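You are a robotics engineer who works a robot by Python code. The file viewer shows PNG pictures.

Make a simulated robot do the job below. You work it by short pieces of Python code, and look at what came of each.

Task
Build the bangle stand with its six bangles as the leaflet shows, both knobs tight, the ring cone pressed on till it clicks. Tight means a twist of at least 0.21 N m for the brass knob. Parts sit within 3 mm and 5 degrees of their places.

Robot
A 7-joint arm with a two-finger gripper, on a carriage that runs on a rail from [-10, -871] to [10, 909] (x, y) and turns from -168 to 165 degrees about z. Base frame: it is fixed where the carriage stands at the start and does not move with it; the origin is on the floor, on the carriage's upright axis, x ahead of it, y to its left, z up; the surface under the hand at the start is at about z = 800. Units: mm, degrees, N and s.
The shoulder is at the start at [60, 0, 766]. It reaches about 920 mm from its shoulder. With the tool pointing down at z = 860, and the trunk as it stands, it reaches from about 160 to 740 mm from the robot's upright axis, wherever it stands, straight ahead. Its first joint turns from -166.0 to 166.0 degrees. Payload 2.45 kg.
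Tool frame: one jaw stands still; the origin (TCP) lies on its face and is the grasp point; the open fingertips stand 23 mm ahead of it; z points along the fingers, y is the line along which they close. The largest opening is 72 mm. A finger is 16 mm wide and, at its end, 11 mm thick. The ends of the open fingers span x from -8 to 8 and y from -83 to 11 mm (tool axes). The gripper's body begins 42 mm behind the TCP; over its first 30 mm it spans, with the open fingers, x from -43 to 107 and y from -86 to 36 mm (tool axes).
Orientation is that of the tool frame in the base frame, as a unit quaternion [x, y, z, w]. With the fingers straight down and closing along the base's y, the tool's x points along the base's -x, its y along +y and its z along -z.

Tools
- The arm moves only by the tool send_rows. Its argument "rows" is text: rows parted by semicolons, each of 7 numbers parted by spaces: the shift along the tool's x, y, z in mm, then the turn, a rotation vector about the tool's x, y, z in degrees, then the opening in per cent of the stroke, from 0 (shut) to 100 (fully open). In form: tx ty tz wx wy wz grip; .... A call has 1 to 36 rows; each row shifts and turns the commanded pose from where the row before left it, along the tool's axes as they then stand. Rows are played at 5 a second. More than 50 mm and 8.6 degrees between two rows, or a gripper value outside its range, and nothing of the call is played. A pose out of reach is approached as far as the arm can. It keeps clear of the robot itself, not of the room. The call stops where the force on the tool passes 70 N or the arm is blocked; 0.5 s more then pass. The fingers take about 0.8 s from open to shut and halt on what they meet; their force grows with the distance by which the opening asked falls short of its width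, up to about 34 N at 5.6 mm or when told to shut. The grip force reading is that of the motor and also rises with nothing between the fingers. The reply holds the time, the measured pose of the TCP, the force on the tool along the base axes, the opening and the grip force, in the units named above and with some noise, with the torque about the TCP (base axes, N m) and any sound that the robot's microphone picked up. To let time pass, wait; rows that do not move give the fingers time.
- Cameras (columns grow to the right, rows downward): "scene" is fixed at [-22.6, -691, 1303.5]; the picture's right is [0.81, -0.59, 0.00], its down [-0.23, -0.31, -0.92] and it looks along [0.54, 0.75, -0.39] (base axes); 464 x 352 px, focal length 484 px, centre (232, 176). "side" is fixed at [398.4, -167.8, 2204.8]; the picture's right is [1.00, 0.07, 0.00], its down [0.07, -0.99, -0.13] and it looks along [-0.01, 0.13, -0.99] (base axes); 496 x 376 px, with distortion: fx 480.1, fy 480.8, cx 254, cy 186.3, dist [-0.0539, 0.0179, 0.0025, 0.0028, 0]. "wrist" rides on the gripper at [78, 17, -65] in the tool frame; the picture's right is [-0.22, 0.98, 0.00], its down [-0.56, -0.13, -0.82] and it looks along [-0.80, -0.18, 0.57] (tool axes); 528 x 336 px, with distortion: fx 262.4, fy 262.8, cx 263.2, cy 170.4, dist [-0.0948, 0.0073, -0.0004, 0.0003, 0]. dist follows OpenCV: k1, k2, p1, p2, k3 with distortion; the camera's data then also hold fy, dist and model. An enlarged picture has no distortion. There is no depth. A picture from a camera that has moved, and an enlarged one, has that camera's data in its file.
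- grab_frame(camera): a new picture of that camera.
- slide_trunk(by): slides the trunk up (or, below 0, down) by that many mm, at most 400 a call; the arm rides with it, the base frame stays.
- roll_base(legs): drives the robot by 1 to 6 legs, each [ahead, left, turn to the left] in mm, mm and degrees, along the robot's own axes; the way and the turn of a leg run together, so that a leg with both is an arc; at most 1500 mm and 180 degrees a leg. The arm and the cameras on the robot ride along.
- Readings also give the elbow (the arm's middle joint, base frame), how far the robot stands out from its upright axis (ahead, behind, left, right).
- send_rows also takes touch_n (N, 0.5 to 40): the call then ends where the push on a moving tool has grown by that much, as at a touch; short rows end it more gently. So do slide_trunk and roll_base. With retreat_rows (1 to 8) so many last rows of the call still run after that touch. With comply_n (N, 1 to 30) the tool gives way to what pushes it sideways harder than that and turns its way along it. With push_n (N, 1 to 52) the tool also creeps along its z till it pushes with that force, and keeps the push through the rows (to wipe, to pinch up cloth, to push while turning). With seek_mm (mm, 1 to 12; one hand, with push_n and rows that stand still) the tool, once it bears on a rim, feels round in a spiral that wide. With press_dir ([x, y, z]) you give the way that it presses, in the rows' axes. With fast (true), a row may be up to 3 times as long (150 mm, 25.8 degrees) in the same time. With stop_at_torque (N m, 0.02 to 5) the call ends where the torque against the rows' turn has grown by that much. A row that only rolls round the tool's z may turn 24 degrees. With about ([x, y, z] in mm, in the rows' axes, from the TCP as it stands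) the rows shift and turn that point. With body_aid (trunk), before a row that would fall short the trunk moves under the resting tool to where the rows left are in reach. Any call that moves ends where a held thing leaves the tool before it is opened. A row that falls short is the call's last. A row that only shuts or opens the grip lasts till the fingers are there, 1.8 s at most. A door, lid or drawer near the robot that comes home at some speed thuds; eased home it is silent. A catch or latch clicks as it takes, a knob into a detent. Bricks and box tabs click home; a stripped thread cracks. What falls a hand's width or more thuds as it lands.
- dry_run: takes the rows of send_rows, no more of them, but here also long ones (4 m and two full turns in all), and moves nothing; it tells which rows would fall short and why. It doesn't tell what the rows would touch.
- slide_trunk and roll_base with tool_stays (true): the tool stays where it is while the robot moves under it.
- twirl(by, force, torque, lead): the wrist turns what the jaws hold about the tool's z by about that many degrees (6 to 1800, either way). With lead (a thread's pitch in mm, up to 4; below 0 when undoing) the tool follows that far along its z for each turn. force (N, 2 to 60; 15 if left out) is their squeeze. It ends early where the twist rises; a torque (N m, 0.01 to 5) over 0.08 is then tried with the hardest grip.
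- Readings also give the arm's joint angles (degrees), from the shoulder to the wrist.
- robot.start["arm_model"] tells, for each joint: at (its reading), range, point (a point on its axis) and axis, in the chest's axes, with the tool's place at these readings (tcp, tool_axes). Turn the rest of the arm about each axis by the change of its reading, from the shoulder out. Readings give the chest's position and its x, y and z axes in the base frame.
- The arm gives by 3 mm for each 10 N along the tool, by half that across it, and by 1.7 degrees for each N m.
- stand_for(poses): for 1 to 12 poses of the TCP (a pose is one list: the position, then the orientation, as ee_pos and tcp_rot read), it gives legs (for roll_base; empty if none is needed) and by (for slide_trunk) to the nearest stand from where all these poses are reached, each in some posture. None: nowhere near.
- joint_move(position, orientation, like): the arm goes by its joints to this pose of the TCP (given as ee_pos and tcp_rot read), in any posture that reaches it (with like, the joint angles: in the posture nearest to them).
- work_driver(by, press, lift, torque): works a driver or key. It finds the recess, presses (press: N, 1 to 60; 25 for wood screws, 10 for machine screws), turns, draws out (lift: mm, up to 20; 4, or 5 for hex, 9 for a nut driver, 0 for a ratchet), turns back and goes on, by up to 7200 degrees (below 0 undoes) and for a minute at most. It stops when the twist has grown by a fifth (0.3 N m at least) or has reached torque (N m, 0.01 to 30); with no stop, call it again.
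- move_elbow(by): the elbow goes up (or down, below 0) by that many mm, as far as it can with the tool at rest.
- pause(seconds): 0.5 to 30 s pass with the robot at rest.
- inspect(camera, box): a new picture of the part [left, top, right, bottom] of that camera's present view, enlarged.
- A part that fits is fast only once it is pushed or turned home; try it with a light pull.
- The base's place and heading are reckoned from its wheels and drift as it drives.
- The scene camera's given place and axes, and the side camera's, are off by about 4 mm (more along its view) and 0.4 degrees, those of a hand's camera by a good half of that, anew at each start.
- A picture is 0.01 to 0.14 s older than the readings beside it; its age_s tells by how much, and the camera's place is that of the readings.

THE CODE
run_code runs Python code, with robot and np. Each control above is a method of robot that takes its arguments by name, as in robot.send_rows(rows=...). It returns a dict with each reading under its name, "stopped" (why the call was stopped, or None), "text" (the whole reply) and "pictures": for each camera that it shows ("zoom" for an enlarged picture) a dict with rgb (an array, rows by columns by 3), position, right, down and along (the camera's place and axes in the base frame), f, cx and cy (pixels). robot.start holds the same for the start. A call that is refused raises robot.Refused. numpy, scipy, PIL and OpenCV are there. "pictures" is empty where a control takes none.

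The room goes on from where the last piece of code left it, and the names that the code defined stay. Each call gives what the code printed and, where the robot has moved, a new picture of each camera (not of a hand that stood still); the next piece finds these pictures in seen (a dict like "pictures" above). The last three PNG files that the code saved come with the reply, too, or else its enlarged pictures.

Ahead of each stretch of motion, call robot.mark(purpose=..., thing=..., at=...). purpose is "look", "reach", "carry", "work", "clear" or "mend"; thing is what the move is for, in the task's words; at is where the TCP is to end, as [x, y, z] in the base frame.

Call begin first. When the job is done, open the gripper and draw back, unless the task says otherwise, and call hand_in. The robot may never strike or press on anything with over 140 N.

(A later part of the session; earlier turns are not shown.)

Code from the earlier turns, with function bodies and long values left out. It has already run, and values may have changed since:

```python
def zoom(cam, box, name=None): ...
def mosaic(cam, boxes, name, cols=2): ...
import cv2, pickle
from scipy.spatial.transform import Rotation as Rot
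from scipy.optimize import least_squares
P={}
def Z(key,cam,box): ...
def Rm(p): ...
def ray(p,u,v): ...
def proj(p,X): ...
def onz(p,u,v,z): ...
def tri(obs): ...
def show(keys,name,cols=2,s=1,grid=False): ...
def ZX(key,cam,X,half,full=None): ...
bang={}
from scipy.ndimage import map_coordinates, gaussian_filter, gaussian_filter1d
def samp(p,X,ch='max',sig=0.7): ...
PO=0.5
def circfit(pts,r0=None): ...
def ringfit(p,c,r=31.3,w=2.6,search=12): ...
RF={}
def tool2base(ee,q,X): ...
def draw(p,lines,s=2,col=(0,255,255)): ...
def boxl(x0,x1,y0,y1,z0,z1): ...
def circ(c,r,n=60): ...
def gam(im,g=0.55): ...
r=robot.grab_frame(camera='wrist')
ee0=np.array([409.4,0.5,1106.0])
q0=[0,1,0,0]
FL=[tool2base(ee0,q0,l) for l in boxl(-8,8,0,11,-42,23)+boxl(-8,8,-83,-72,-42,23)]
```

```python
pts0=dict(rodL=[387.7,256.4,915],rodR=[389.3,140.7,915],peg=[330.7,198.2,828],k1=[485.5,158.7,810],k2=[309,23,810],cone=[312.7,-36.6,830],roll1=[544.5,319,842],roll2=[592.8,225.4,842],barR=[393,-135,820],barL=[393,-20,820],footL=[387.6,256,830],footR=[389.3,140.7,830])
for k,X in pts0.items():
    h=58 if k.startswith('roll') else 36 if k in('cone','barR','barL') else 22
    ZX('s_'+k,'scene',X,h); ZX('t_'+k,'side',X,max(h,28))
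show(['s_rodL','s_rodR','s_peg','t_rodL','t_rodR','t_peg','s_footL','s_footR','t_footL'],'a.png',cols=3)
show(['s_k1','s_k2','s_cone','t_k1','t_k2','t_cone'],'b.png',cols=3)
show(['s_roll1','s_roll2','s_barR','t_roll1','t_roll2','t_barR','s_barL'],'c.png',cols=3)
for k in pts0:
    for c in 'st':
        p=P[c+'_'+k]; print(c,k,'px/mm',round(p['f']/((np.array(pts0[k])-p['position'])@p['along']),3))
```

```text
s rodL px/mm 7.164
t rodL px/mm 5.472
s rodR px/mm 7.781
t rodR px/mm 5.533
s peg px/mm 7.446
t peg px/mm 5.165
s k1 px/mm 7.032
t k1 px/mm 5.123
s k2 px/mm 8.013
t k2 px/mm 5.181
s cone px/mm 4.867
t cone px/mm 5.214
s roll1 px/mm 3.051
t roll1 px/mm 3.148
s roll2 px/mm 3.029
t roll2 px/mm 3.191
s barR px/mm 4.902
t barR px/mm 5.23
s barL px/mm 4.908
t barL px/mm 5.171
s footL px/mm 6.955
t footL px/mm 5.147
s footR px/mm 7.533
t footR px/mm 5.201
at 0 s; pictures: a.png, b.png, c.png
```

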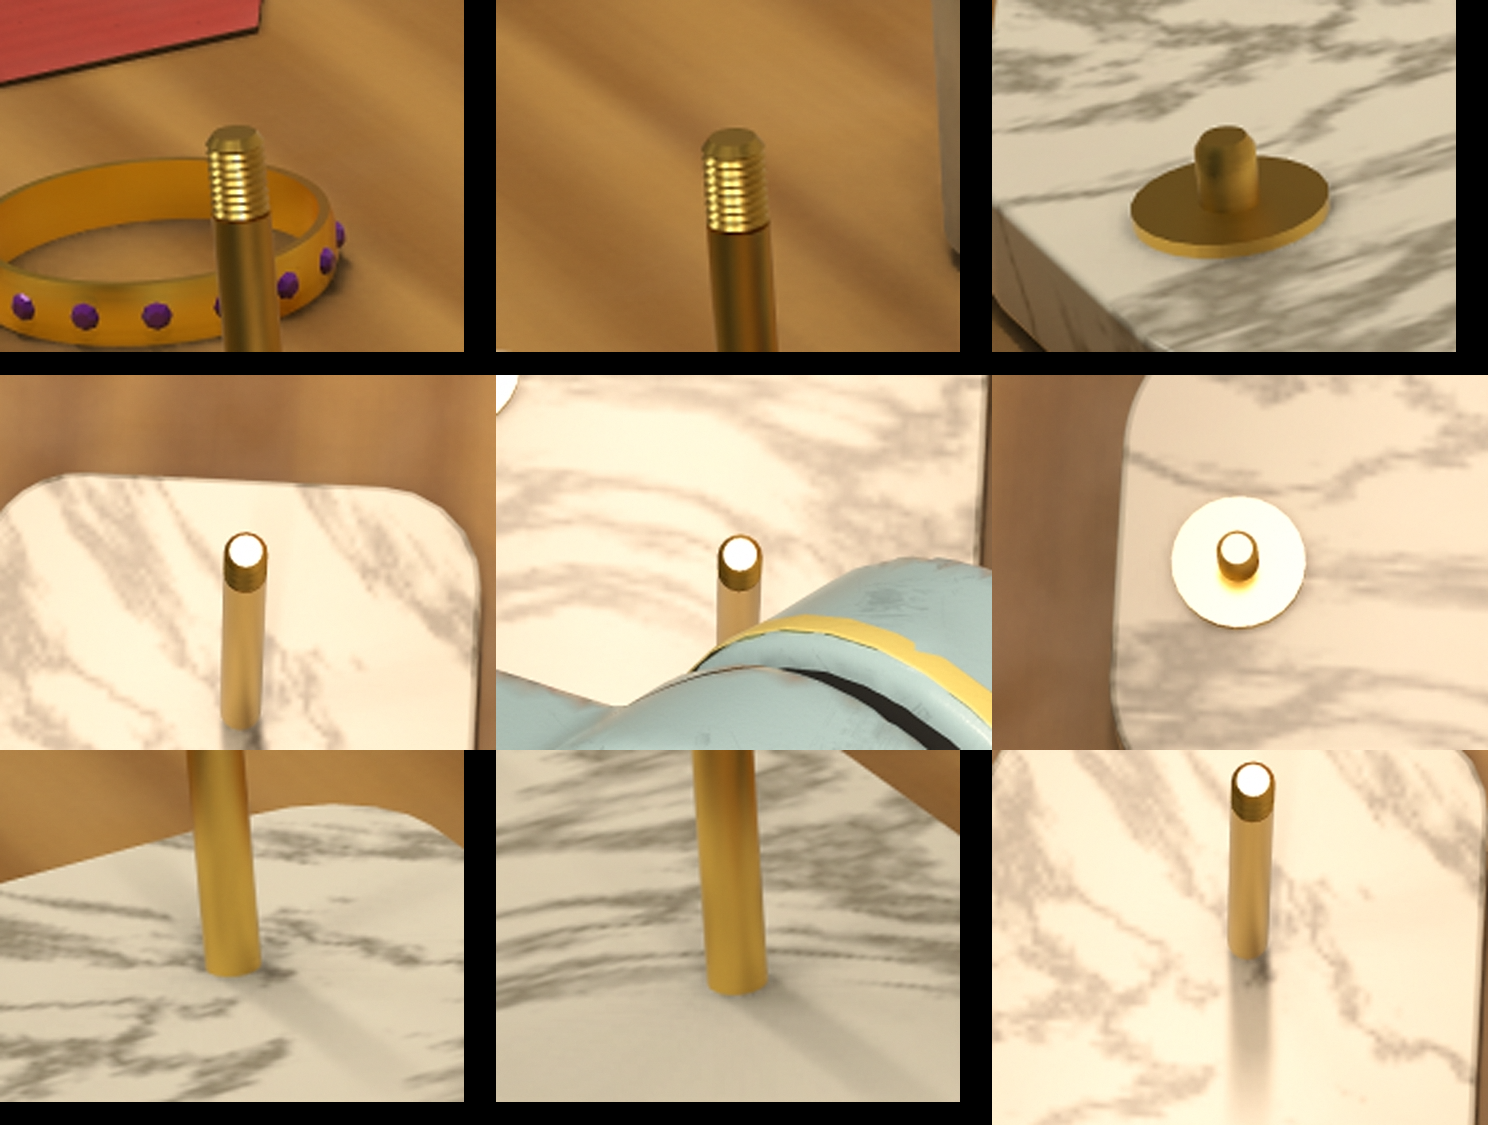

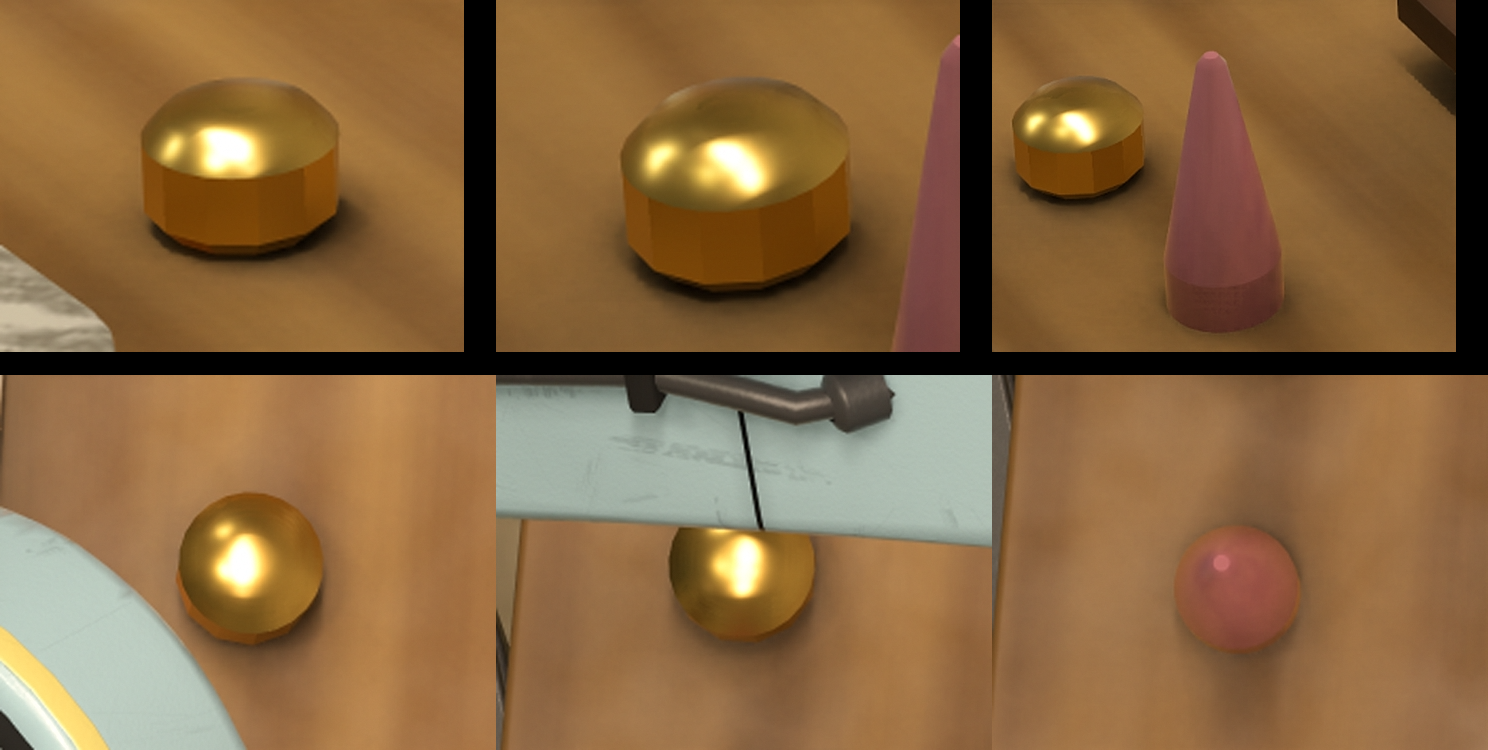

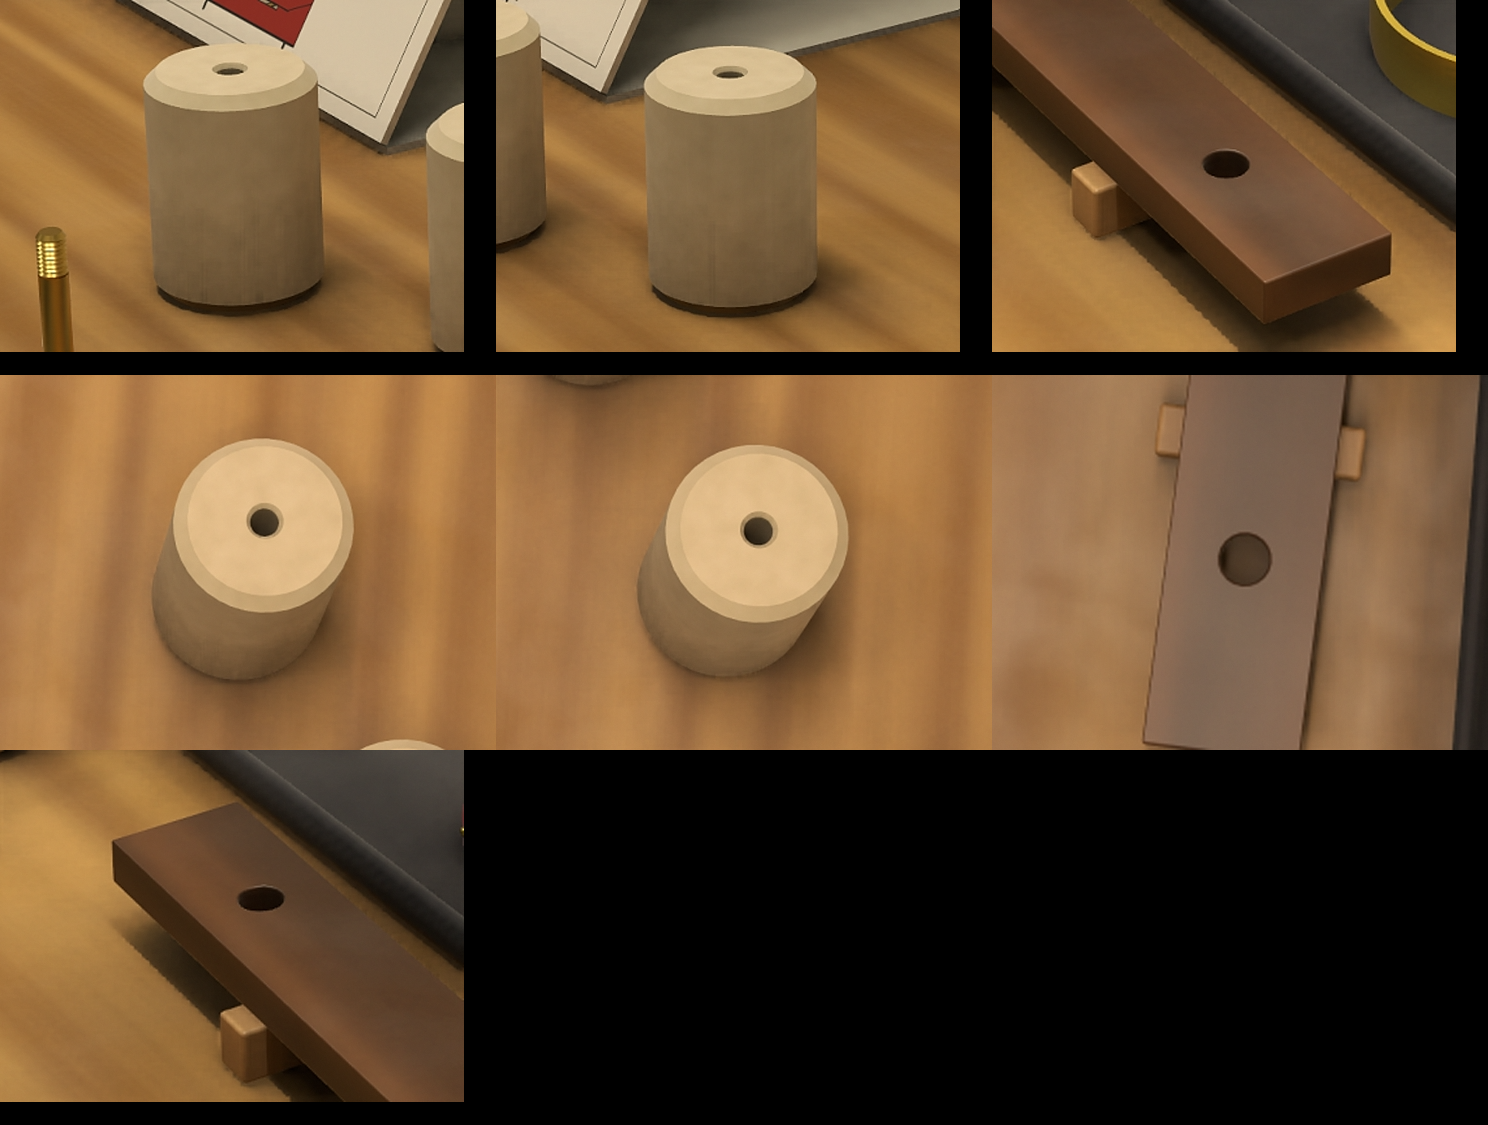

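```python
w0=P['wrist0']
Rt0=np.array(robot.start['arm_model']['tool_axes']).T
Rt0=Rot.from_matrix(Rt0).as_matrix()
RMOUNT=Rt0.T@Rot.from_matrix(Rm(w0).T).as_matrix()   # cam axes in tool
TMOUNT=Rt0.T@(w0['position']-np.array([409.5,0.8,1106.5]))
print(RMOUNT.T,TMOUNT)
def toolpose(p):
    R=Rot.from_matrix(Rm(p).T).as_matrix()@RMOUNT.T
    return p['position']-R@TMOUNT,R
CAL={c:np.zeros(6) for c in('scene','side','wrist')}
for c in CAL: P[c+'0']['cam']=c
def cor(p,cal=None):
    if isinstance(p,str): p=P[p]
    cal=cal or CAL; a=cal[p['cam']]; q=dict(p)
    if p['cam']=='wrist':
        if '_R' not in p: p['_R']=toolpose(p)[1]
        R=p['_R']; dt=R@a[:3]; dR=cv2.Rodrigues(R@np.radians(a[3:]))[0]
    else: dt=a[:3]; dR=cv2.Rodrigues(np.radians(a[3:]))[0]
    q['position']=p['position']+dt
    for k in('right','down','along'): q[k]=dR@p[k]
    return q
OBS=[]  # (pic key,u,v,point,sigma_mm, toolpose or None)
def ob(k,u,v,name,sig=0.25,tp=None): OBS.append((k,float(u),float(v),name,sig,tp))
for (c,n),v in RF.items():
    u,vv=proj(P[c+'_'+n],v[0])[0]; ob(c+'_'+n,u,vv,n,0.12)
ob('s_rodL',234.5,132,'rodL');ob('s_rodR',733-496,135.5,'rodR');ob('s_peg',1226-992,134,'peg')
ob('t_rodL',245.5,550.5-375,'rodL');ob('t_rodR',740.5-496,553.5-375,'rodR');ob('t_peg',1237-992,548-375,'peg')
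ob('s_peg',1230-992,201,'disc');ob('t_peg',1238.5-992,561.5-375,'disc')
ob('s_footL',233.5,966-750,'footL',.4);ob('t_footL',1247.5-992,939-750,'footL',.4);ob('s_footR',737.5-496,982-750,'footR',.4)
ob('s_cone',1211-992,55,'conetip');ob('t_cone',1221.5-992,563-375,'conetip')
ob('s_roll1',230.5,68.5,'roll1');ob('t_roll1',265,520.5-375,'roll1');ob('s_roll2',730-496,72,'roll2');ob('t_roll2',759-496,529.5-375,'roll2')
ob('w0_rolls',244.5,244.5,'roll2',.5)
ob('s_barR',1226-992,163.5,'barR');ob('t_barR',1245-992,559.5-375,'barR');ob('s_barL',261,898-750,'barL')
ob('s_k1',240.5,139,'k1',.5);ob('t_k1',251,562.5-375,'k1',.4);ob('s_k2',735.5-496,152,'k2',.5);ob('t_k2',741.5-496,564-375,'k2',.7)
tp0=toolpose(w0)
# finger pad corners
ob('s_f1',325/1.5,350/1.5,'F+',.7,tp0);ob('s_f1',450/1.5,327/1.5,'F-',.6,tp0)
ob('s_f2',(1024-744)/1.5,333/1.5,'M+',.8,tp0)
ob('w_f1',329/1.5,104/1.5,'F+',.6,tp0);ob('w_f2',(1195-792)/1.5,140/1.5,'M+',.6,tp0);ob('w_f2',(1267-792)/1.5,216/1.5,'M-',.6,tp0)
ob('t_f2',392/1.5,(850-562)/1.5,'Mtop',.6,tp0)
TP={'F+':([8,0,23],[.3,.3,.3]),'F-':([-8,0,23],[.3,.3,.3]),'M+':([8,-72,23],[.3,.3,.3]),'M-':([-8,-72,23],[.3,.3,.3]),'Mtop':([0,-82,-58],[.3,4,5])}
RAD=[(c+'_'+n,n,v[1],v[0]) for (c,n),v in RF.items() if n not in('au','ag')]
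CONS=[]
def cons0(X):
    r=[]
    zs=[X[n][2] for n in bang]; r+=list((np.array(zs)-np.mean(zs))/0.1)
    r+=[(X['rodL'][2]-X['rodR'][2])/.1,(X['footL'][2]-X['footR'][2])/.1,(X['roll1'][2]-X['roll2'][2])/.1,(X['barL'][2]-X['barR'][2])/.1,(X['k1'][2]-X['k2'][2])/.1]
    r+=list((X['rodL'][:2]-X['footL'][:2])/.1)+list((X['rodR'][:2]-X['footR'][:2])/.1)
    return r
CONS.append(cons0)
X={n:np.array(v) for n,v in bang.items()}
X.update({k:np.array(v,float) for k,v in pts0.items() if k!='cone'}); X['conetip']=np.array([312,-36,858.]);X['disc']=X['peg'].copy()
X.update({k:np.array(v[0],float) for k,v in TP.items()})
def BA(verbose=True,names=None):
    global CAL,SD
    ns=sorted({o[3] for o in OBS}); cams=['scene','side','wrist']
    def unpack(a):
        return {c:a[6*i:6*i+6] for i,c in enumerate(cams)},{n:a[19+3*i:22+3*i] for i,n in enumerate(ns)},a[18]
    def res(a):
        cal,Y,rin=unpack(a); r=[]; cache={}
        def C(k):
            if k not in cache: cache[k]=cor(k,cal)
            return cache[k]
        for k,u,v,n,s,tp in OBS:
            p=C(k); x=Y[n] if tp is None else tp[0]+tp[1]@Y[n]
            d=(x-p['position'])@p['along']
            r+=list((proj(p,x)[0]-[u,v])*d/p['f']/s)
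        for k,n,rr,c0 in RAD:
            p=C(k); d=(Y[n]-p['position'])@p['along']; d0=(c0-P[k]['position'])@P[k]['along']
            r.append((rr*d/d0-rin)/0.12)
        for c in cams:
            sp,sr=(2.2,.22) if c=='wrist' else (4,.4)
            r+=list(cal[c][:3]/sp)+list(cal[c][3:]/sr)
        for n,(m,s) in TP.items():
            if n in Y: r+=list((Y[n]-m)/s)
        for f in CONS: r+=list(f(Y))
        return np.array(r)
    a0=np.r_[np.concatenate([CAL[c] for c in cams]),30.5,np.concatenate([X[n] for n in ns])]
    s=least_squares(res,a0,loss='soft_l1',f_scale=2,max_nfev=25)
    cal,Y,rin=unpack(s.x); CAL={c:v.copy() for c,v in cal.items()}; X.update({n:v.copy() for n,v in Y.items()})
    sd=np.sqrt(np.diag(np.linalg.pinv(s.jac.T@s.jac))); sc,SD,_=unpack(sd)
    if verbose:
        print('cost',round(s.cost,1),'rin',round(rin,2))
        for c in cams: print(c,CAL[c],'+-',sc[c])
        for n in (names or ns): print(n,X[n],'+-',SD[n])
        rr=s.fun[:2*len(OBS)].reshape(-1,2)
        for o,e in zip(OBS,rr):
            if abs(e).max()>2: print('  resid',o[0],o[3],e*o[4])
BA()
```

```text
[[-0.22  0.98  0.  ]
 [-0.56 -0.13 -0.82]
 [-0.8  -0.18  0.57]] [ 77.7   17.88 -65.51]
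cost 50.1 rin 30.54
scene [ 3.09  3.47 -2.65 -0.06  0.29  0.07] +- [2.19 2.32 1.13 0.05 0.08 0.15]
side [-0.91 -0.5  -0.12  0.01  0.05 -0.16] +- [2.14 3.01 3.28 0.13 0.1  0.15]
wrist [-3.55  1.13  0.6   0.06 -0.21  0.04] +- [0.51 0.55 0.52 0.07 0.1  0.15]
F+ [ 7.9   0.13 23.06] +- [0.28 0.29 0.28]
F- [-8.06 -0.05 23.04] +- [0.29 0.3  0.28]
M+ [  7.84 -72.01  23.09] +- [0.29 0.28 0.28]
M- [ -7.95 -72.03  23.02] +- [0.29 0.29 0.29]
Mtop [ -0.05 -82.12 -58.03] +- [0.29 1.1  4.97]
ag [ 565.53 -256.25  815.82] +- [0.97 0.91 1.01]
au [ 485.28 -116.52  815.9 ] +- [0.66 0.61 0.99]
barL [395.21 -18.03 820.48] +- [2.98 2.3  1.04]
barR [ 390.59 -135.7   820.46] +- [0.63 0.67 1.04]
bl [568.22 -71.58 815.82] +- [0.81 0.68 1.  ]
conetip [309.37 -38.5  856.69] +- [0.59 0.7  0.95]
disc [329.27 199.32 819.86] +- [0.89 1.05 1.09]
footL [386.59 257.41 817.92] +- [0.97 1.14 1.08]
footR [388.13 141.18 817.92] +- [0.73 0.87 1.08]
g1 [569.61  20.77 815.79] +- [0.83 0.72 1.  ]
g2 [ 483.9  -208.85  815.9 ] +- [0.76 0.75 1.  ]
k1 [484.4  159.25 810.68] +- [0.92 0.99 1.14]
k2 [307.26  21.94 810.69] +- [0.76 0.95 1.14]
peg [329.44 199.23 829.85] +- [0.88 1.05 1.07]
r1 [486.57 -24.2  815.84] +- [0.64 0.59 1.  ]
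r2 [ 566.9  -163.98  815.82] +- [0.86 0.75 1.  ]
rodL [386.59 257.37 917.28] +- [0.97 1.14 0.94]
rodR [388.14 141.18 917.28] +- [0.73 0.87 0.94]
roll1 [544.4  321.17 872.39] +- [1.24 1.34 0.95]
roll2 [592.27 227.12 872.39] +- [1.13 1.15 0.94]
  resid s_rodL rodL [-0.08 -0.93]
  resid s_rodR rodR [-0.06 -0.84]
  resid s_barL barL [-2.91  0.14]
at 0 s; pictures: none, as the robot has not moved
```

```python
_ls=least_squares
import scipy.optimize as so
def least_squares(f,a0,**k):
    if 'max_nfev' in k:
        s=so.least_squares(f,a0,method='lm'); 
        return so.least_squares(f,s.x,loss='soft_l1',f_scale=2,x_scale='jac',max_nfev=8)
    return so.least_squares(f,a0,**k)
import time; t=time.time(); BA(); print(time.time()-t)
```

```text
cost 7.5 rin 30.54
scene [ 2.48  2.08 -4.18 -0.01  0.13  0.17] +- [2.16 2.26 1.09 0.05 0.07 0.15]
side [-0.37  0.22  0.94 -0.03  0.09 -0.09] +- [2.1  2.86 3.24 0.12 0.1  0.15]
wrist [-3.04  1.15 -0.11  0.1  -0.19  0.01] +- [0.5  0.54 0.51 0.07 0.1  0.15]
F+ [ 7.98  0.16 23.02] +- [0.28 0.3  0.28]
F- [-7.94  0.04 23.  ] +- [0.29 0.29 0.28]
M+ [  7.93 -72.1   23.02] +- [0.28 0.29 0.28]
M- [ -7.92 -72.13  22.95] +- [0.29 0.3  0.29]
Mtop [  0.01 -82.09 -57.96] +- [0.29 1.08 4.97]
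ag [ 565.18 -256.47  816.54] +- [0.94 0.9  0.99]
au [ 484.79 -116.81  816.55] +- [0.64 0.6  0.98]
barL [397.32 -19.7  820.63] +- [0.7  0.9  1.03]
barR [ 390.16 -136.05  820.63] +- [0.61 0.66 1.02]
bl [567.67 -71.73 816.56] +- [0.79 0.67 0.99]
conetip [308.77 -38.92 856.81] +- [0.57 0.69 0.94]
disc [328.37 198.82 820.46] +- [0.86 1.03 1.05]
footL [385.74 257.85 818.43] +- [0.95 1.11 1.05]
footR [387.47 141.54 818.42] +- [0.72 0.84 1.04]
g1 [568.95  20.63 816.54] +- [0.81 0.71 0.99]
g2 [ 483.5  -209.18  816.56] +- [0.74 0.74 0.98]
k1 [483.59 159.1  811.34] +- [0.9  0.97 1.12]
k2 [306.52  21.4  811.35] +- [0.74 0.93 1.12]
peg [328.55 198.74 830.51] +- [0.86 1.03 1.02]
r1 [485.99 -24.44 816.54] +- [0.62 0.58 0.98]
r2 [ 566.46 -164.15  816.54] +- [0.83 0.74 0.99]
rodL [385.74 257.85 916.37] +- [0.95 1.11 0.77]
rodR [387.47 141.54 916.37] +- [0.71 0.84 0.77]
roll1 [543.1 320.5 873.9] +- [1.21 1.32 0.91]
roll2 [591.03 226.61 873.89] +- [1.11 1.12 0.91]
1.333817720413208
at 0 s; pictures: none, as the robot has not moved
```

```python
RD=np.array([[-1,0,0],[0,1,0],[0,0,-1.]])
def ori(yaw=0,tilt=0): return Rot.from_euler('z',yaw,degrees=True).as_matrix()@RD@Rot.from_euler('y',tilt,degrees=True).as_matrix()
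S=dict(p=tp0[0].copy(),R=tp0[1].copy(),g=100.,last=robot.start)
LOG=[]
def plan(wps,R=None,g=None,v=170,acc=350,blend=35,gspan=(0,.7),rspan=(0,.85),vend=None):
    pts=[S['p']]+[np.array(w,float) for w in wps]; R=S['R'] if R is None else R; g=S['g'] if g is None else g
    bl=blend if hasattr(blend,'__len__') else [blend]*len(pts)
    path=[pts[0]]
    for i in range(1,len(pts)-1):
        a,b,c=pts[i-1:i+2]; la,lc=np.linalg.norm(b-a),np.linalg.norm(c-b)
        ra=min(bl[i-1],la*(.9 if i==1 else .5)); rc=min(bl[i-1],lc*(.9 if i==len(pts)-2 else .5))
        p0=b+(a-b)/la*ra;p2=b+(c-b)/lc*rc
        for t in np.linspace(0,1,16): path.append((1-t)**2*p0+2*t*(1-t)*b+t*t*p2)
    path.append(pts[-1]); path=np.array(path)
    s=np.r_[0,np.cumsum(np.linalg.norm(np.diff(path,axis=0),axis=1))]; L=s[-1]
    rv=Rot.from_matrix(S['R'].T@R).as_rotvec()
    vv=min(v,np.sqrt(max(L,1e-3)*acc)); T=L/vv+vv/acc; n=max(1,int(np.ceil(T/.2-1e-6))); fa=(vv/acc)/T
    while True:
        t=np.arange(1,n+1)/n
        fa=min(fa,.5); u=np.where(t<fa,t*t/(2*fa),np.where(t>1-fa,1-fa-(1-t)**2/(2*fa),t-fa/2))/(1-fa)
        sm=lambda x:(lambda y:y*y*(3-2*y))(np.clip(x,0,1))
        ur=sm((u-rspan[0])/(rspan[1]-rspan[0]))*.5+.5*np.clip((u-rspan[0])/(rspan[1]-rspan[0]),0,1)
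        if np.degrees(np.linalg.norm(rv))*np.diff(np.r_[0,ur]).max()<8.3: break
        n+=1
    out=[]
    for ui,uri in zip(u,ur):
        p=np.array([np.interp(ui*L,s,path[:,k]) for k in range(3)])
        out.append((p,S['R']@Rot.from_rotvec(rv*uri).as_matrix(),g if ui>gspan[0] else S['g']))
    return out
def rowsof(poses):
    p,R=S['p'],S['R']; rows=[]
    for q,Q,g in poses:
        d=R.T@(q-p); w=np.degrees(Rot.from_matrix(R.T@Q).as_rotvec())
        rows.append(' '.join('%.3f'%a for a in [*d,*w,g])); p,R=q,Q
    return '; '.join(rows)
def rep(r):
    S['last']=r; LOG.append({k:v for k,v in r.items() if k!='pictures'})
    for c,p in r['pictures'].items():
        p['cam']=c; P[c+'_now']=p
    s='t %.1f ee %s F %s T %s w %.1f gf %.1f'%(r['t'],r['ee_pos'],r['contact_force'],r['torque'],r['gripper_width'],r['gripper_force'])
    if 'wrist' in r['pictures']:
        tp=toolpose(r['pictures']['wrist']); S['tp']=tp
        s+='\n   cam-tcp %s  minus cmd %s rot err %s'%(tp[0],tp[0]-S['p'],np.degrees(Rot.from_matrix(tp[1]@S['R'].T).as_rotvec()))
    s+='\n   q %s'%r['joint angles']
    known={'stopped','text','t','ee_pos','tcp_rot','contact_force','torque','gripper_width','gripper_force','joint angles','elbow','trunk travel left (down, up)','robot x, y, heading','stands out','chest position','chest axes','pictures'}
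    ex={k:v for k,v in r.items() if k not in known}
    if r['stopped'] or ex: s+='\n   STOP: %s  %s'%(r['stopped'],ex)
    print(s); return r
def run(poses,hold=0,**k):
    poses=list(poses)+[poses[-1]]*hold
    r=robot.send_rows(rows=rowsof(poses),**k)
    S['p'],S['R'],S['g']=poses[-1][0].copy(),poses[-1][1].copy(),poses[-1][2]
    return rep(r)
def dry(poses): print(len(poses),robot.dry_run(rows=rowsof(poses))['text'])
def mark(purpose,thing,at): robot.mark(purpose=purpose,thing=thing,at=[round(float(a),1) for a in at])
R0=ori(0)
seq=[[591,258,930],[591,255,864],[591,255,990],[387,170,990],[387,170,884],[387,170,960],[543,350,930],[543,350,864],[543,350,990],[386,286,990],[386,286,880],[386,286,960],[565,-221,900],[565,-221,828],[569,56,828],[309,-27,823],[328,211,845]]
dry([(np.array(p,float),R0,100) for p in seq])
# table height and part heights
for n in('roll1','roll2'):
    p=cor('s_'+n); L=[circ(X[n],24.4),circ(X[n]-[0,0,4],28),circ(X[n]-[0,0,72],28),circ(X[n]-[0,0,76],27),circ(X[n],5.7)]
    P['o1'+n]=dict(rgb=draw(p,L,1.5)); P['o2'+n]=dict(rgb=draw(cor('t_'+n),L,1.5))
show(['o1roll1','o2roll1','o1roll2','o2roll2'],'a.png')
Z('s_hand2','scene',[120,0,260,125]); show([gam(P['s_hand2']['rgb'])],'b.png',s=2)
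```

```text
17 every row is in reach
at 0 s; pictures: scene, wrist, side, a.png, b.png
```

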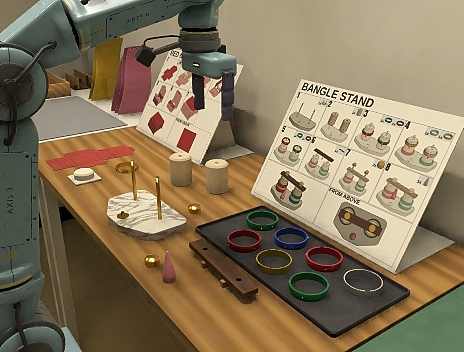

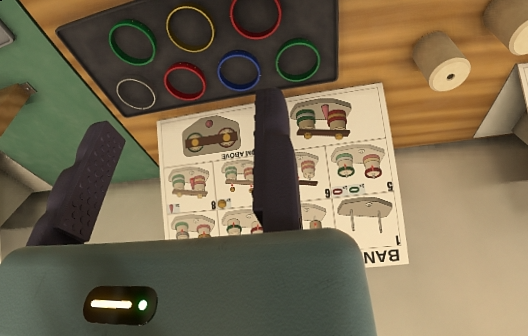

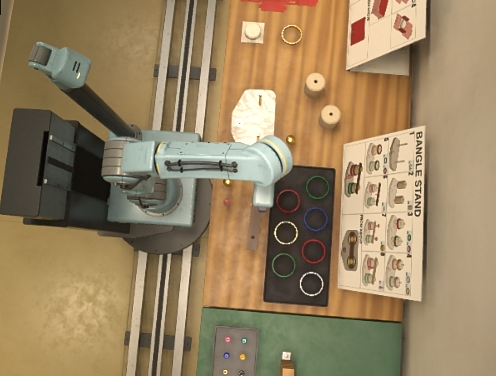

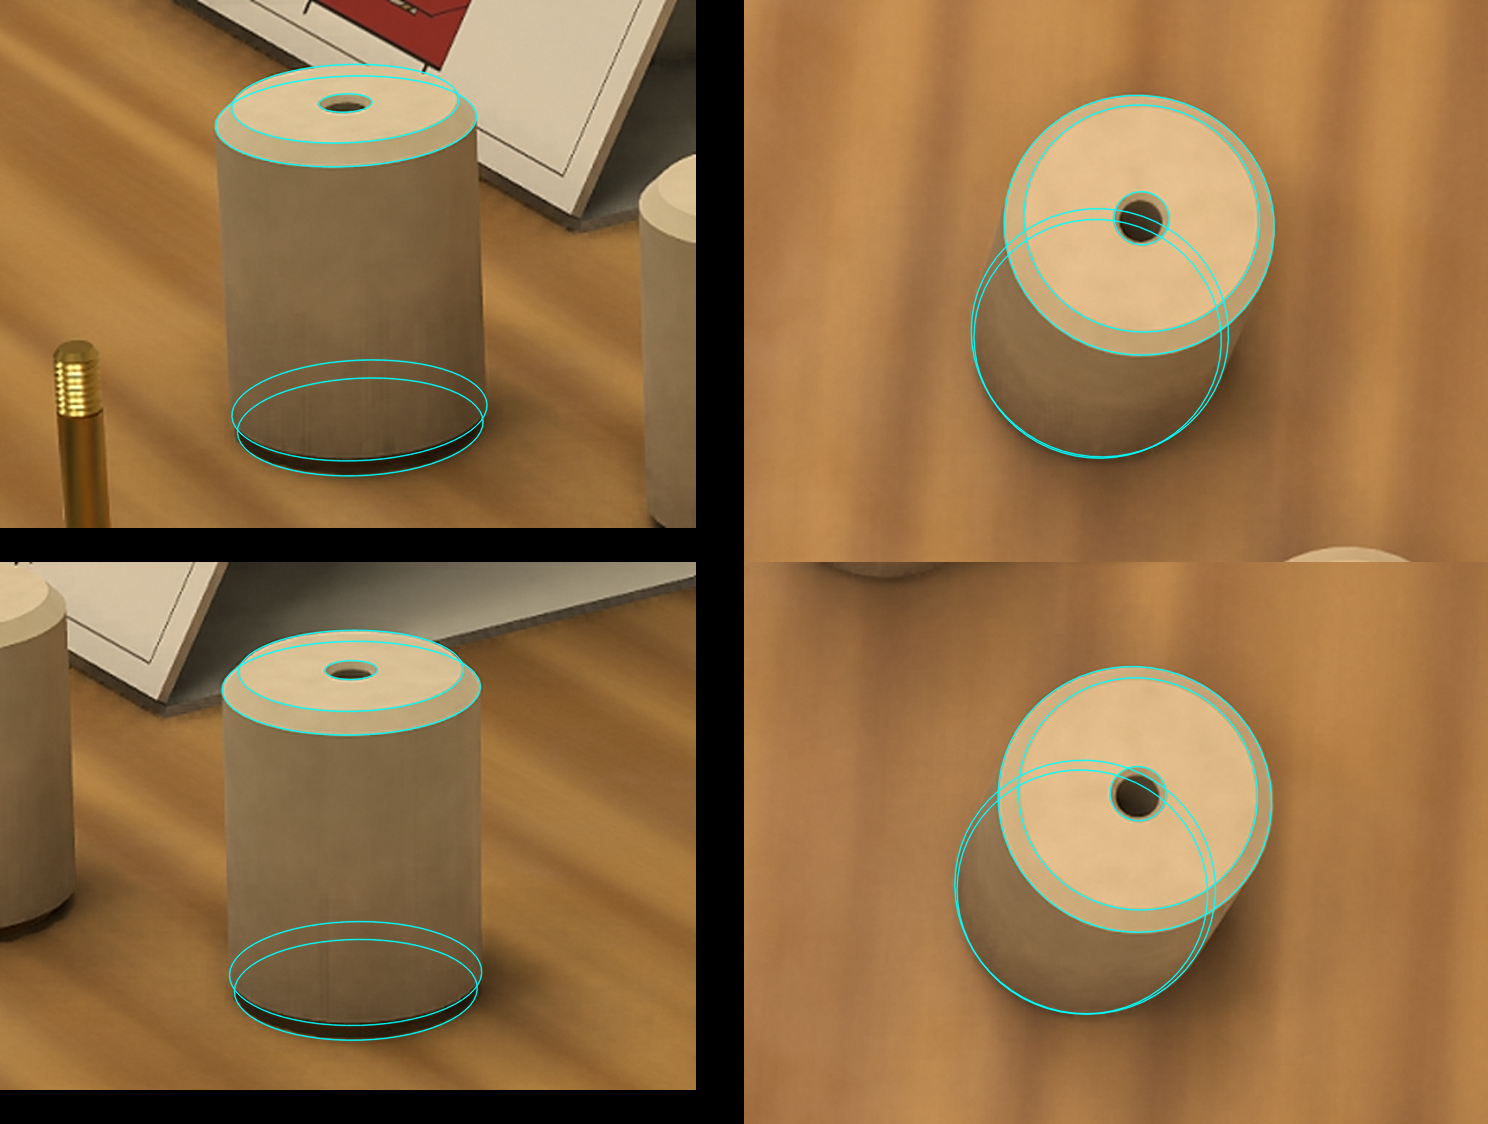

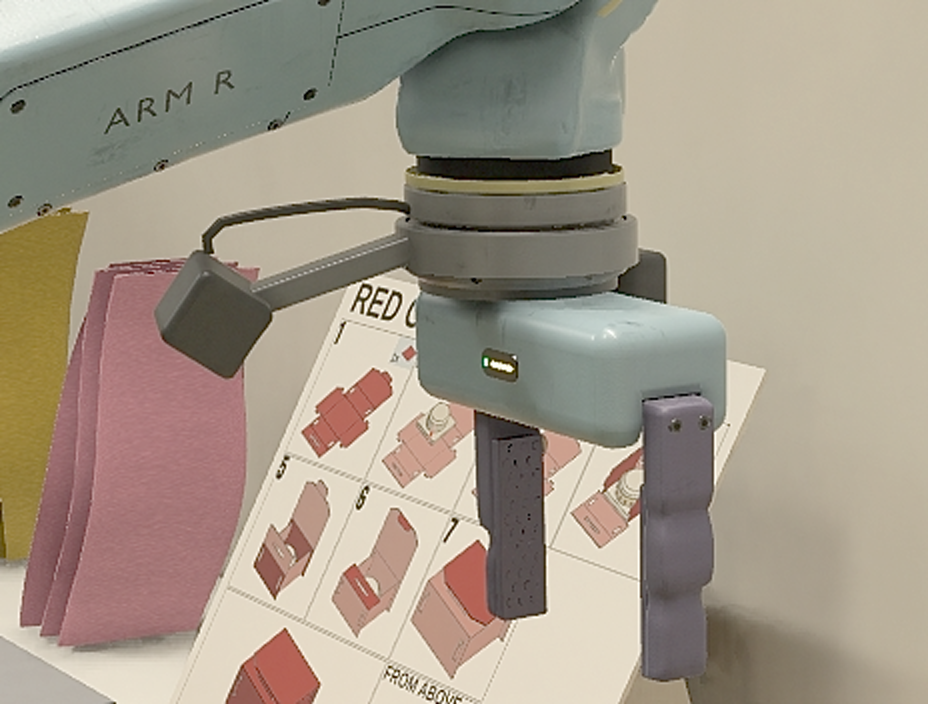

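```python
c=X['roll1']; tgt=np.array([c[0],c[1]+28+4,925])
mark('reach','first roll',[c[0],c[1]+28.3,864])
ps=plan([tgt+[-5,-12,65],tgt],R=R0,v=200,blend=60); print(len(ps))
r=run(ps); print(r['text'])
def ZN(key,cam,Xp,half):
    return ZX(key,cam,Xp,half,full=cor(cam+'_now'))
def fingers(tp=None,w=None):
    tp=tp or S['tp']; w=S['last']['gripper_width'] if w is None else w
    return [tp[0]+l@tp[1].T for l in boxl(-8,8,0,11,-42,23)+boxl(-8,8,-w-11,-w,-42,23)]
def rollL(c): return [circ(c,24.4),circ(c-[0,0,4],28),circ(c-[0,0,72],28),circ(c,5.7)]
ZN('w1_roll1','wrist',X['roll1'],40);ZN('s1_f','scene',S['tp'][0]+[0,-36,-20],40);ZN('t1_f','side',S['tp'][0]+[0,-70,40],40)
L=rollL(X['roll1'])+rollL(X['roll2'])+fingers()
show([draw(cor(k),L,1.5) for k in['w1_roll1','s1_f','t1_f','wrist_now']],'a.png')
```

```text
14
t 3.3 ee [543.5, 352.5, 926.1] F [0.4, 0.3, -0.1] T [0.01, 0.03, -0.04] w 72.0 gf 0.0
   q [-31.7, 37.1, 9.8, 52.8, -41.5, 110.1, 3.9]
   STOP: None  {"joints allow a turn about the tool's z of": [240.0, -180.0]}
t: 3.3
ee_pos: [543.5, 352.5, 926.1]
tcp_rot: [0.0, 1.0, 0.0, 0.0]
contact_force: [0.4, 0.3, -0.1]
torque: [0.01, 0.03, -0.04]
gripper_width: 72.0
gripper_force: 0.0
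joint angles: [-31.7, 37.1, 9.8, 52.8, -41.5, 110.1, 3.9]
elbow: [290.2, 151.4, 1069.0]
joints allow a turn about the tool's z of: [240.0, -180.0]
trunk travel left (down, up): [-249.0, 341.0]
robot x, y, heading: [2.7, 2.1, 0.0]
stands out: [599.0, 228.0, 1120.0, 1082.0]
chest position: [-0.2, -0.0, 764.9]
chest axes: [[1.0, 0.0, 0.0], [0.0, 1.0, 0.0], [0.0, 0.0, 1.0]]
Traceback (most recent call last):
  File "code12", line 12, in <module>
    ZN('w1_roll1','wrist',X['roll1'],40);ZN('s1_f','scene',S['tp'][0]+[0,-36,-20],40);ZN('t1_f','side',S['tp'][0]+[0,-70,40],40)
    ~~^^^^^^^^^^^^^^^^^^^^^^^^^^^^^^^^^^
  File "code12", line 7, in ZN
    return ZX(key,cam,Xp,half,full=cor(cam+'_now'))
                                   ~~~^^^^^^^^^^^^
  File "code9", line 14, in cor
    if isinstance(p,str): p=P[p]
                            ~^^^
KeyError: 'wrist_now'
at 3 s; pictures: scene, wrist, side
```

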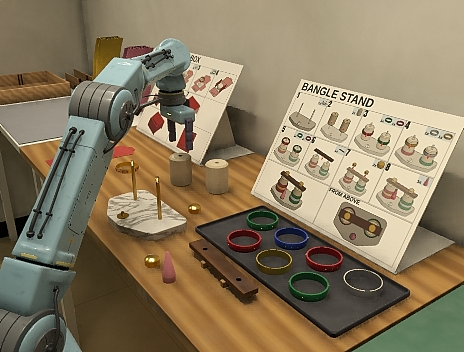

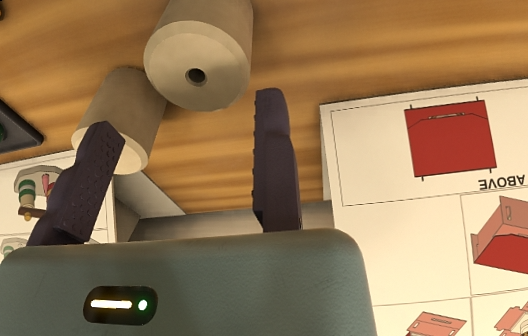

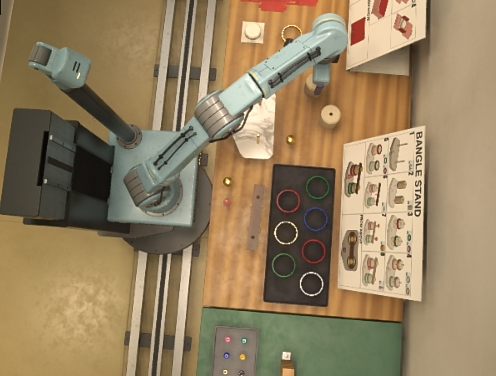

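```python
def look():
    for c in('scene','side','wrist'):
        p=robot.grab_frame(camera=c)['pictures'][c]; p['cam']=c; P[c+'_now']=p
    tp=toolpose(P['wrist_now']); S['tp']=tp
    print('   cam-tcp %s  minus cmd %s minus ee %s rot err %s'%(tp[0],tp[0]-S['p'],tp[0]-S['last']['ee_pos'],np.degrees(Rot.from_matrix(tp[1]@S['R'].T).as_rotvec())))
look()
ZN('w1_roll1','wrist',X['roll1'],40);ZN('s1_f','scene',S['tp'][0]+[0,-36,-20],30);ZN('t1_f','side',S['tp'][0]+[0,-70,40],40)
L=rollL(X['roll1'])+rollL(X['roll2'])+fingers()
show([gam(draw(cor(k),L,1.5),.7) for k in['w1_roll1','s1_f','t1_f','wrist_now']],'a.png')
ZN('t_barL2','side',X['barL'],36);ZN('t_k2b','side',X['k2'],30);ZN('t_rodR2','side',X['footR'],30)
show(['t_barL2','t_k2b','t_rodR2'],'b.png',cols=3)
```

```text
cam-tcp [542.45 352.38 926.79]  minus cmd [-0.65 -0.11  1.79] minus ee [-1.05 -0.12  0.69] rot err [ 0.16  0.04 -0.02]
at 3 s; pictures: a.png, b.png
```

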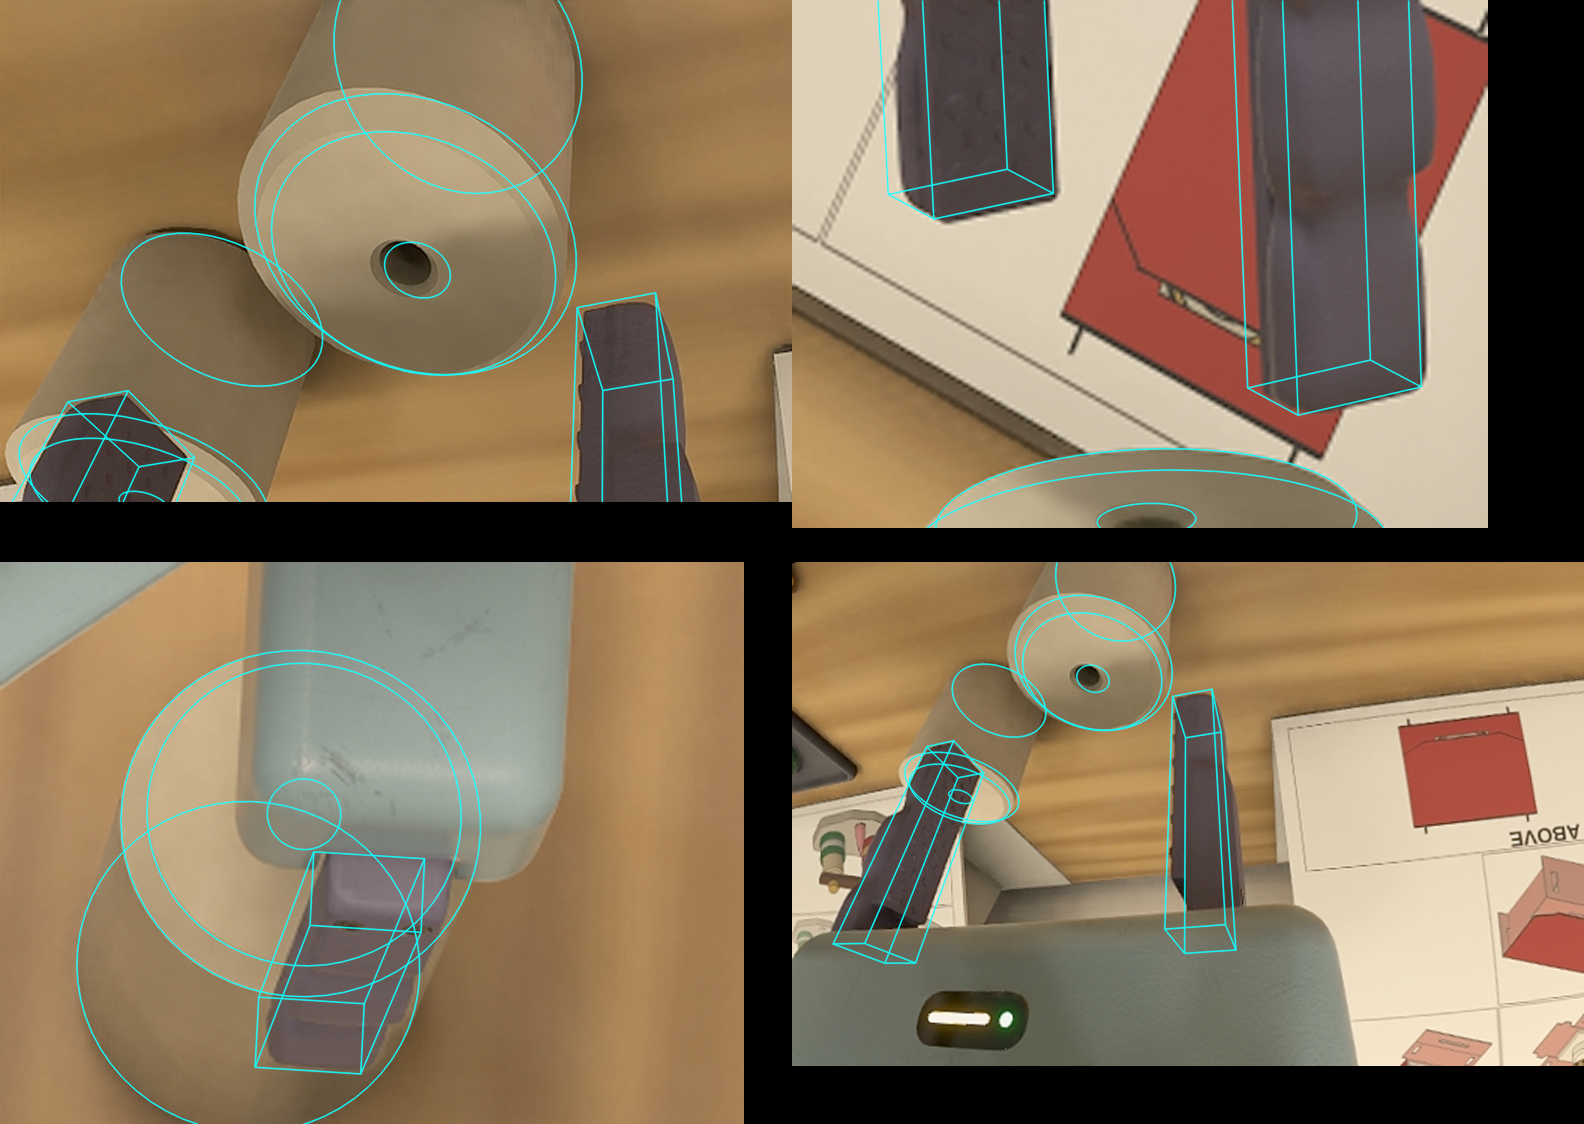

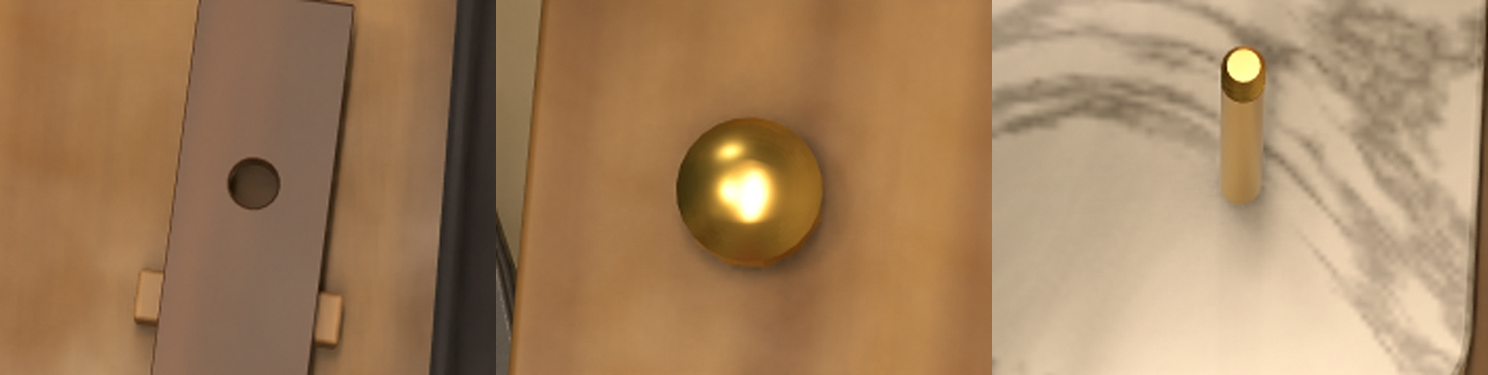

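```python
STOP={k:'o0' for k,p in P.items() if k.startswith('w') and k!='w1_roll1'}
for k in['s_f1','s_f2','t_f2']: STOP[k]='o0'
for k in['w1_roll1','s1_f','t1_f']: STOP[k]='o1'
OFFP={'o0':np.array(robot.start['ee_pos'])-tp0[0],'o1':np.array(S['last']['ee_pos'])-S['tp'][0]}
def BA(verbose=True,names=None):
    global CAL,SD
    ns=sorted({o[3] for o in OBS})+sorted(OFFP); cams=['scene','side','wrist']
    for n in OFFP: X.setdefault(n,np.zeros(3))
    def unpack(a):
        return {c:a[6*i:6*i+6] for i,c in enumerate(cams)},{n:a[19+3*i:22+3*i] for i,n in enumerate(ns)},a[18]
    def res(a):
        cal,Y,rin=unpack(a); r=[]; cache={}
        def C(k):
            if k not in cache:
                cache[k]=cor(k,cal)
                if P[k]['cam']=='wrist': cache[k]['position']=cache[k]['position']+Y[STOP[k]]
            return cache[k]
        for k,u,v,n,s,tp in OBS:
            p=C(k); x=Y[n] if tp is None else tp[0]+tp[1]@Y[n]+Y[STOP[k]]
            d=(x-p['position'])@p['along']
            r+=list((proj(p,x)[0]-[u,v])*d/p['f']/s)
        for k,n,rr,c0 in RAD:
            p=C(k); d=(Y[n]-p['position'])@p['along']; d0=(c0-P[k]['position'])@P[k]['along']
            r.append((rr*d/d0-rin)/0.12)
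        for c in cams:
            sp,sr=(2.2,.22) if c=='wrist' else (4,.4)
            r+=list(cal[c][:3]/sp)+list(cal[c][3:]/sr)
        for n,(m,s) in TP.items():
            if n in Y: r+=list((Y[n]-m)/s)
        for n,m in OFFP.items(): r+=list((Y[n]-m*.5)/.35)
        for f in CONS: r+=list(f(Y))
        return np.array(r)
    a0=np.r_[np.concatenate([CAL[c] for c in cams]),30.5,np.concatenate([X[n] for n in ns])]
    s=least_squares(res,a0,max_nfev=25)
    cal,Y,rin=unpack(s.x); CAL={c:v.copy() for c,v in cal.items()}; X.update({n:v.copy() for n,v in Y.items()})
    sd=np.sqrt(np.diag(np.linalg.pinv(s.jac.T@s.jac))); sc,SD,_=unpack(sd)
    if verbose:
        print('cost',round(s.cost,1),'rin',round(rin,2))
        for c in cams: print(c,CAL[c],'+-',sc[c])
        for n in (names or ns): print(n,X[n],'+-',SD[n])
        rr=s.fun[:2*len(OBS)].reshape(-1,2)
        for o,e in zip(OBS,rr):
            if abs(e).max()>2: print('  resid',o[0],o[3],e*o[4])
tp1=S['tp']
ob('w1_roll1',404/1.5,267/1.5,'roll1',.25)
ob('s1_f',(1059-792)/1.5,199/1.5,'F-',.5,tp1);ob('s1_f',(943-792)/1.5,225/1.5,'F+',.6,tp1);ob('s1_f',(1262-792)/1.5,389/1.5,'M+',.8,tp1)
ob('t1_f',(387-744)/1.5,(888-562)/1.5,'Mtop',.7,tp1)
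ob('t_barL2',254,183.5,'barL');ob('t_k2b',749.5-496,189.5,'k2',.3);ob('t_rodR2',1243.5-992,65,'rodR');ob('t_rodR2',1240.5-992,183,'footR',.4)
for k in('F+','F-','M+','M-'): TP[k]=(TP[k][0],[.3,.5,.3])
BA()
```

```text
cost 954.6 rin 30.08
scene [  8.1   26.71 -15.52   0.08  -0.1   -0.66] +- [4.71 5.61 2.6  0.07 0.11 0.33]
side [-10.77  26.89 -20.96  -0.68  -0.61  -1.51] +- [4.93 6.35 7.06 0.25 0.19 0.34]
wrist [-13.39   3.98  -1.82  -0.53   0.28   0.91] +- [2.2  2.01 1.17 0.15 0.16 0.34]
F+ [ 4.66 -0.51 22.82] +- [1.96 0.58 0.3 ]
F- [-10.34  -3.66  23.06] +- [1.86 1.96 0.29]
M+ [  5.21 -71.29  23.05] +- [1.88 0.65 0.29]
M- [ -9.37 -69.91  22.55] +- [1.15 1.69 0.42]
Mtop [ 10.08 -59.67  36.77] +- [15.46  6.46 44.38]
ag [ 567.1  -247.94  817.34] +- [3.16 2.72 2.24]
au [ 490.88 -109.29  817.33] +- [2.83 2.3  2.24]
barL [407.36 -11.39 820.  ] +- [2.81 2.22 2.23]
barR [ 397.84 -125.74  820.01] +- [2.82 2.37 2.23]
bl [573.39 -66.28 817.37] +- [2.94 2.36 2.24]
conetip [319.8  -27.82 854.57] +- [2.87 2.34 2.15]
disc [343.97 205.21 819.07] +- [3.35 2.56 2.26]
footL [401.01 262.34 817.31] +- [3.41 2.68 2.26]
footR [400.41 148.16 817.31] +- [3.06 2.37 2.26]
g1 [576.64  24.77 817.29] +- [2.98 2.38 2.24]
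g2 [ 487.7  -200.11  817.4 ] +- [2.93 2.51 2.24]
k1 [495.91 162.84 810.63] +- [3.16 2.51 2.3 ]
k2 [319.04  31.01 810.62] +- [2.95 2.31 2.3 ]
peg [344.09 205.21 828.93] +- [3.32 2.54 2.22]
r1 [494.02 -18.28 817.19] +- [2.83 2.22 2.24]
r2 [ 570.24 -157.22  817.38] +- [3.01 2.48 2.24]
rodL [400.95 262.37 913.89] +- [3.41 2.68 1.93]
rodR [400.35 148.2  913.89] +- [3.06 2.37 1.93]
roll1 [554.13 318.61 873.41] +- [3.59 3.02 2.05]
roll2 [602.15 227.55 873.44] +- [3.4  2.9  2.05]
o0 [ 2.43  1.13 -2.13] +- [2.22 0.98 1.58]
o1 [-2.14 -1.58  2.07] +- [2.45 1.35 1.69]
  resid t_g1 g1 [-0.32 -0.46]
  resid s_g1 g1 [ 0.56 -0.16]
  resid t_r1 r1 [-0.23  0.27]
  resid s_r1 r1 [ 0.15 -0.32]
  resid s_bl bl [ 0.33 -0.01]
  resid t_au au [-0.04  0.6 ]
  resid w_au au [ 0.44 -0.14]
  resid t_g2 g2 [0.28 0.45]
  resid s_g2 g2 [-0.35 -0.02]
  resid t_ag ag [ 0.26 -0.38]
  resid s_ag ag [-0.2   0.36]
  resid w_ag ag [-0.37  0.31]
  resid s_rodL rodL [0.87 0.02]
  resid s_peg peg [0.73 0.05]
  resid t_peg peg [-0.65 -0.36]
  resid s_peg disc [0.95 0.06]
  resid t_peg disc [-0.84 -0.47]
  resid t_footL footL [-1.55 -1.08]
  resid s_cone conetip [-0.71 -0.03]
  resid t_cone conetip [0.6 0.4]
  resid s_roll1 roll1 [0.08 0.99]
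  resid t_roll1 roll1 [-3.65  0.59]
  resid s_roll2 roll2 [ 1.04 -0.06]
  resid t_roll2 roll2 [-0.7  -1.02]
  resid w0_rolls roll2 [-1.7  -1.32]
  resid s_barR barR [-0.67  0.05]
  resid t_barR barR [0.54 0.4 ]
  resid s_k1 k1 [1.09 0.46]
  resid s_f1 F- [ 2.15 -0.06]
  resid w_f1 F+ [-5.63 -4.58]
  resid w_f2 M+ [-5.45 -3.85]
  resid w_f2 M- [-4.22 -4.13]
  resid t_f2 Mtop [-13.7   -4.44]
  resid w1_roll1 roll1 [1.84 3.45]
  resid s1_f F- [-8.9   0.21]
  resid s1_f F+ [-10.27  -1.  ]
  resid s1_f M+ [-10.11  -0.26]
  resid t1_f Mtop [73.45  8.78]
  resid t_rodR2 footR [-0.98 -0.82]
at 3 s; pictures: none, as the robot has not moved
```

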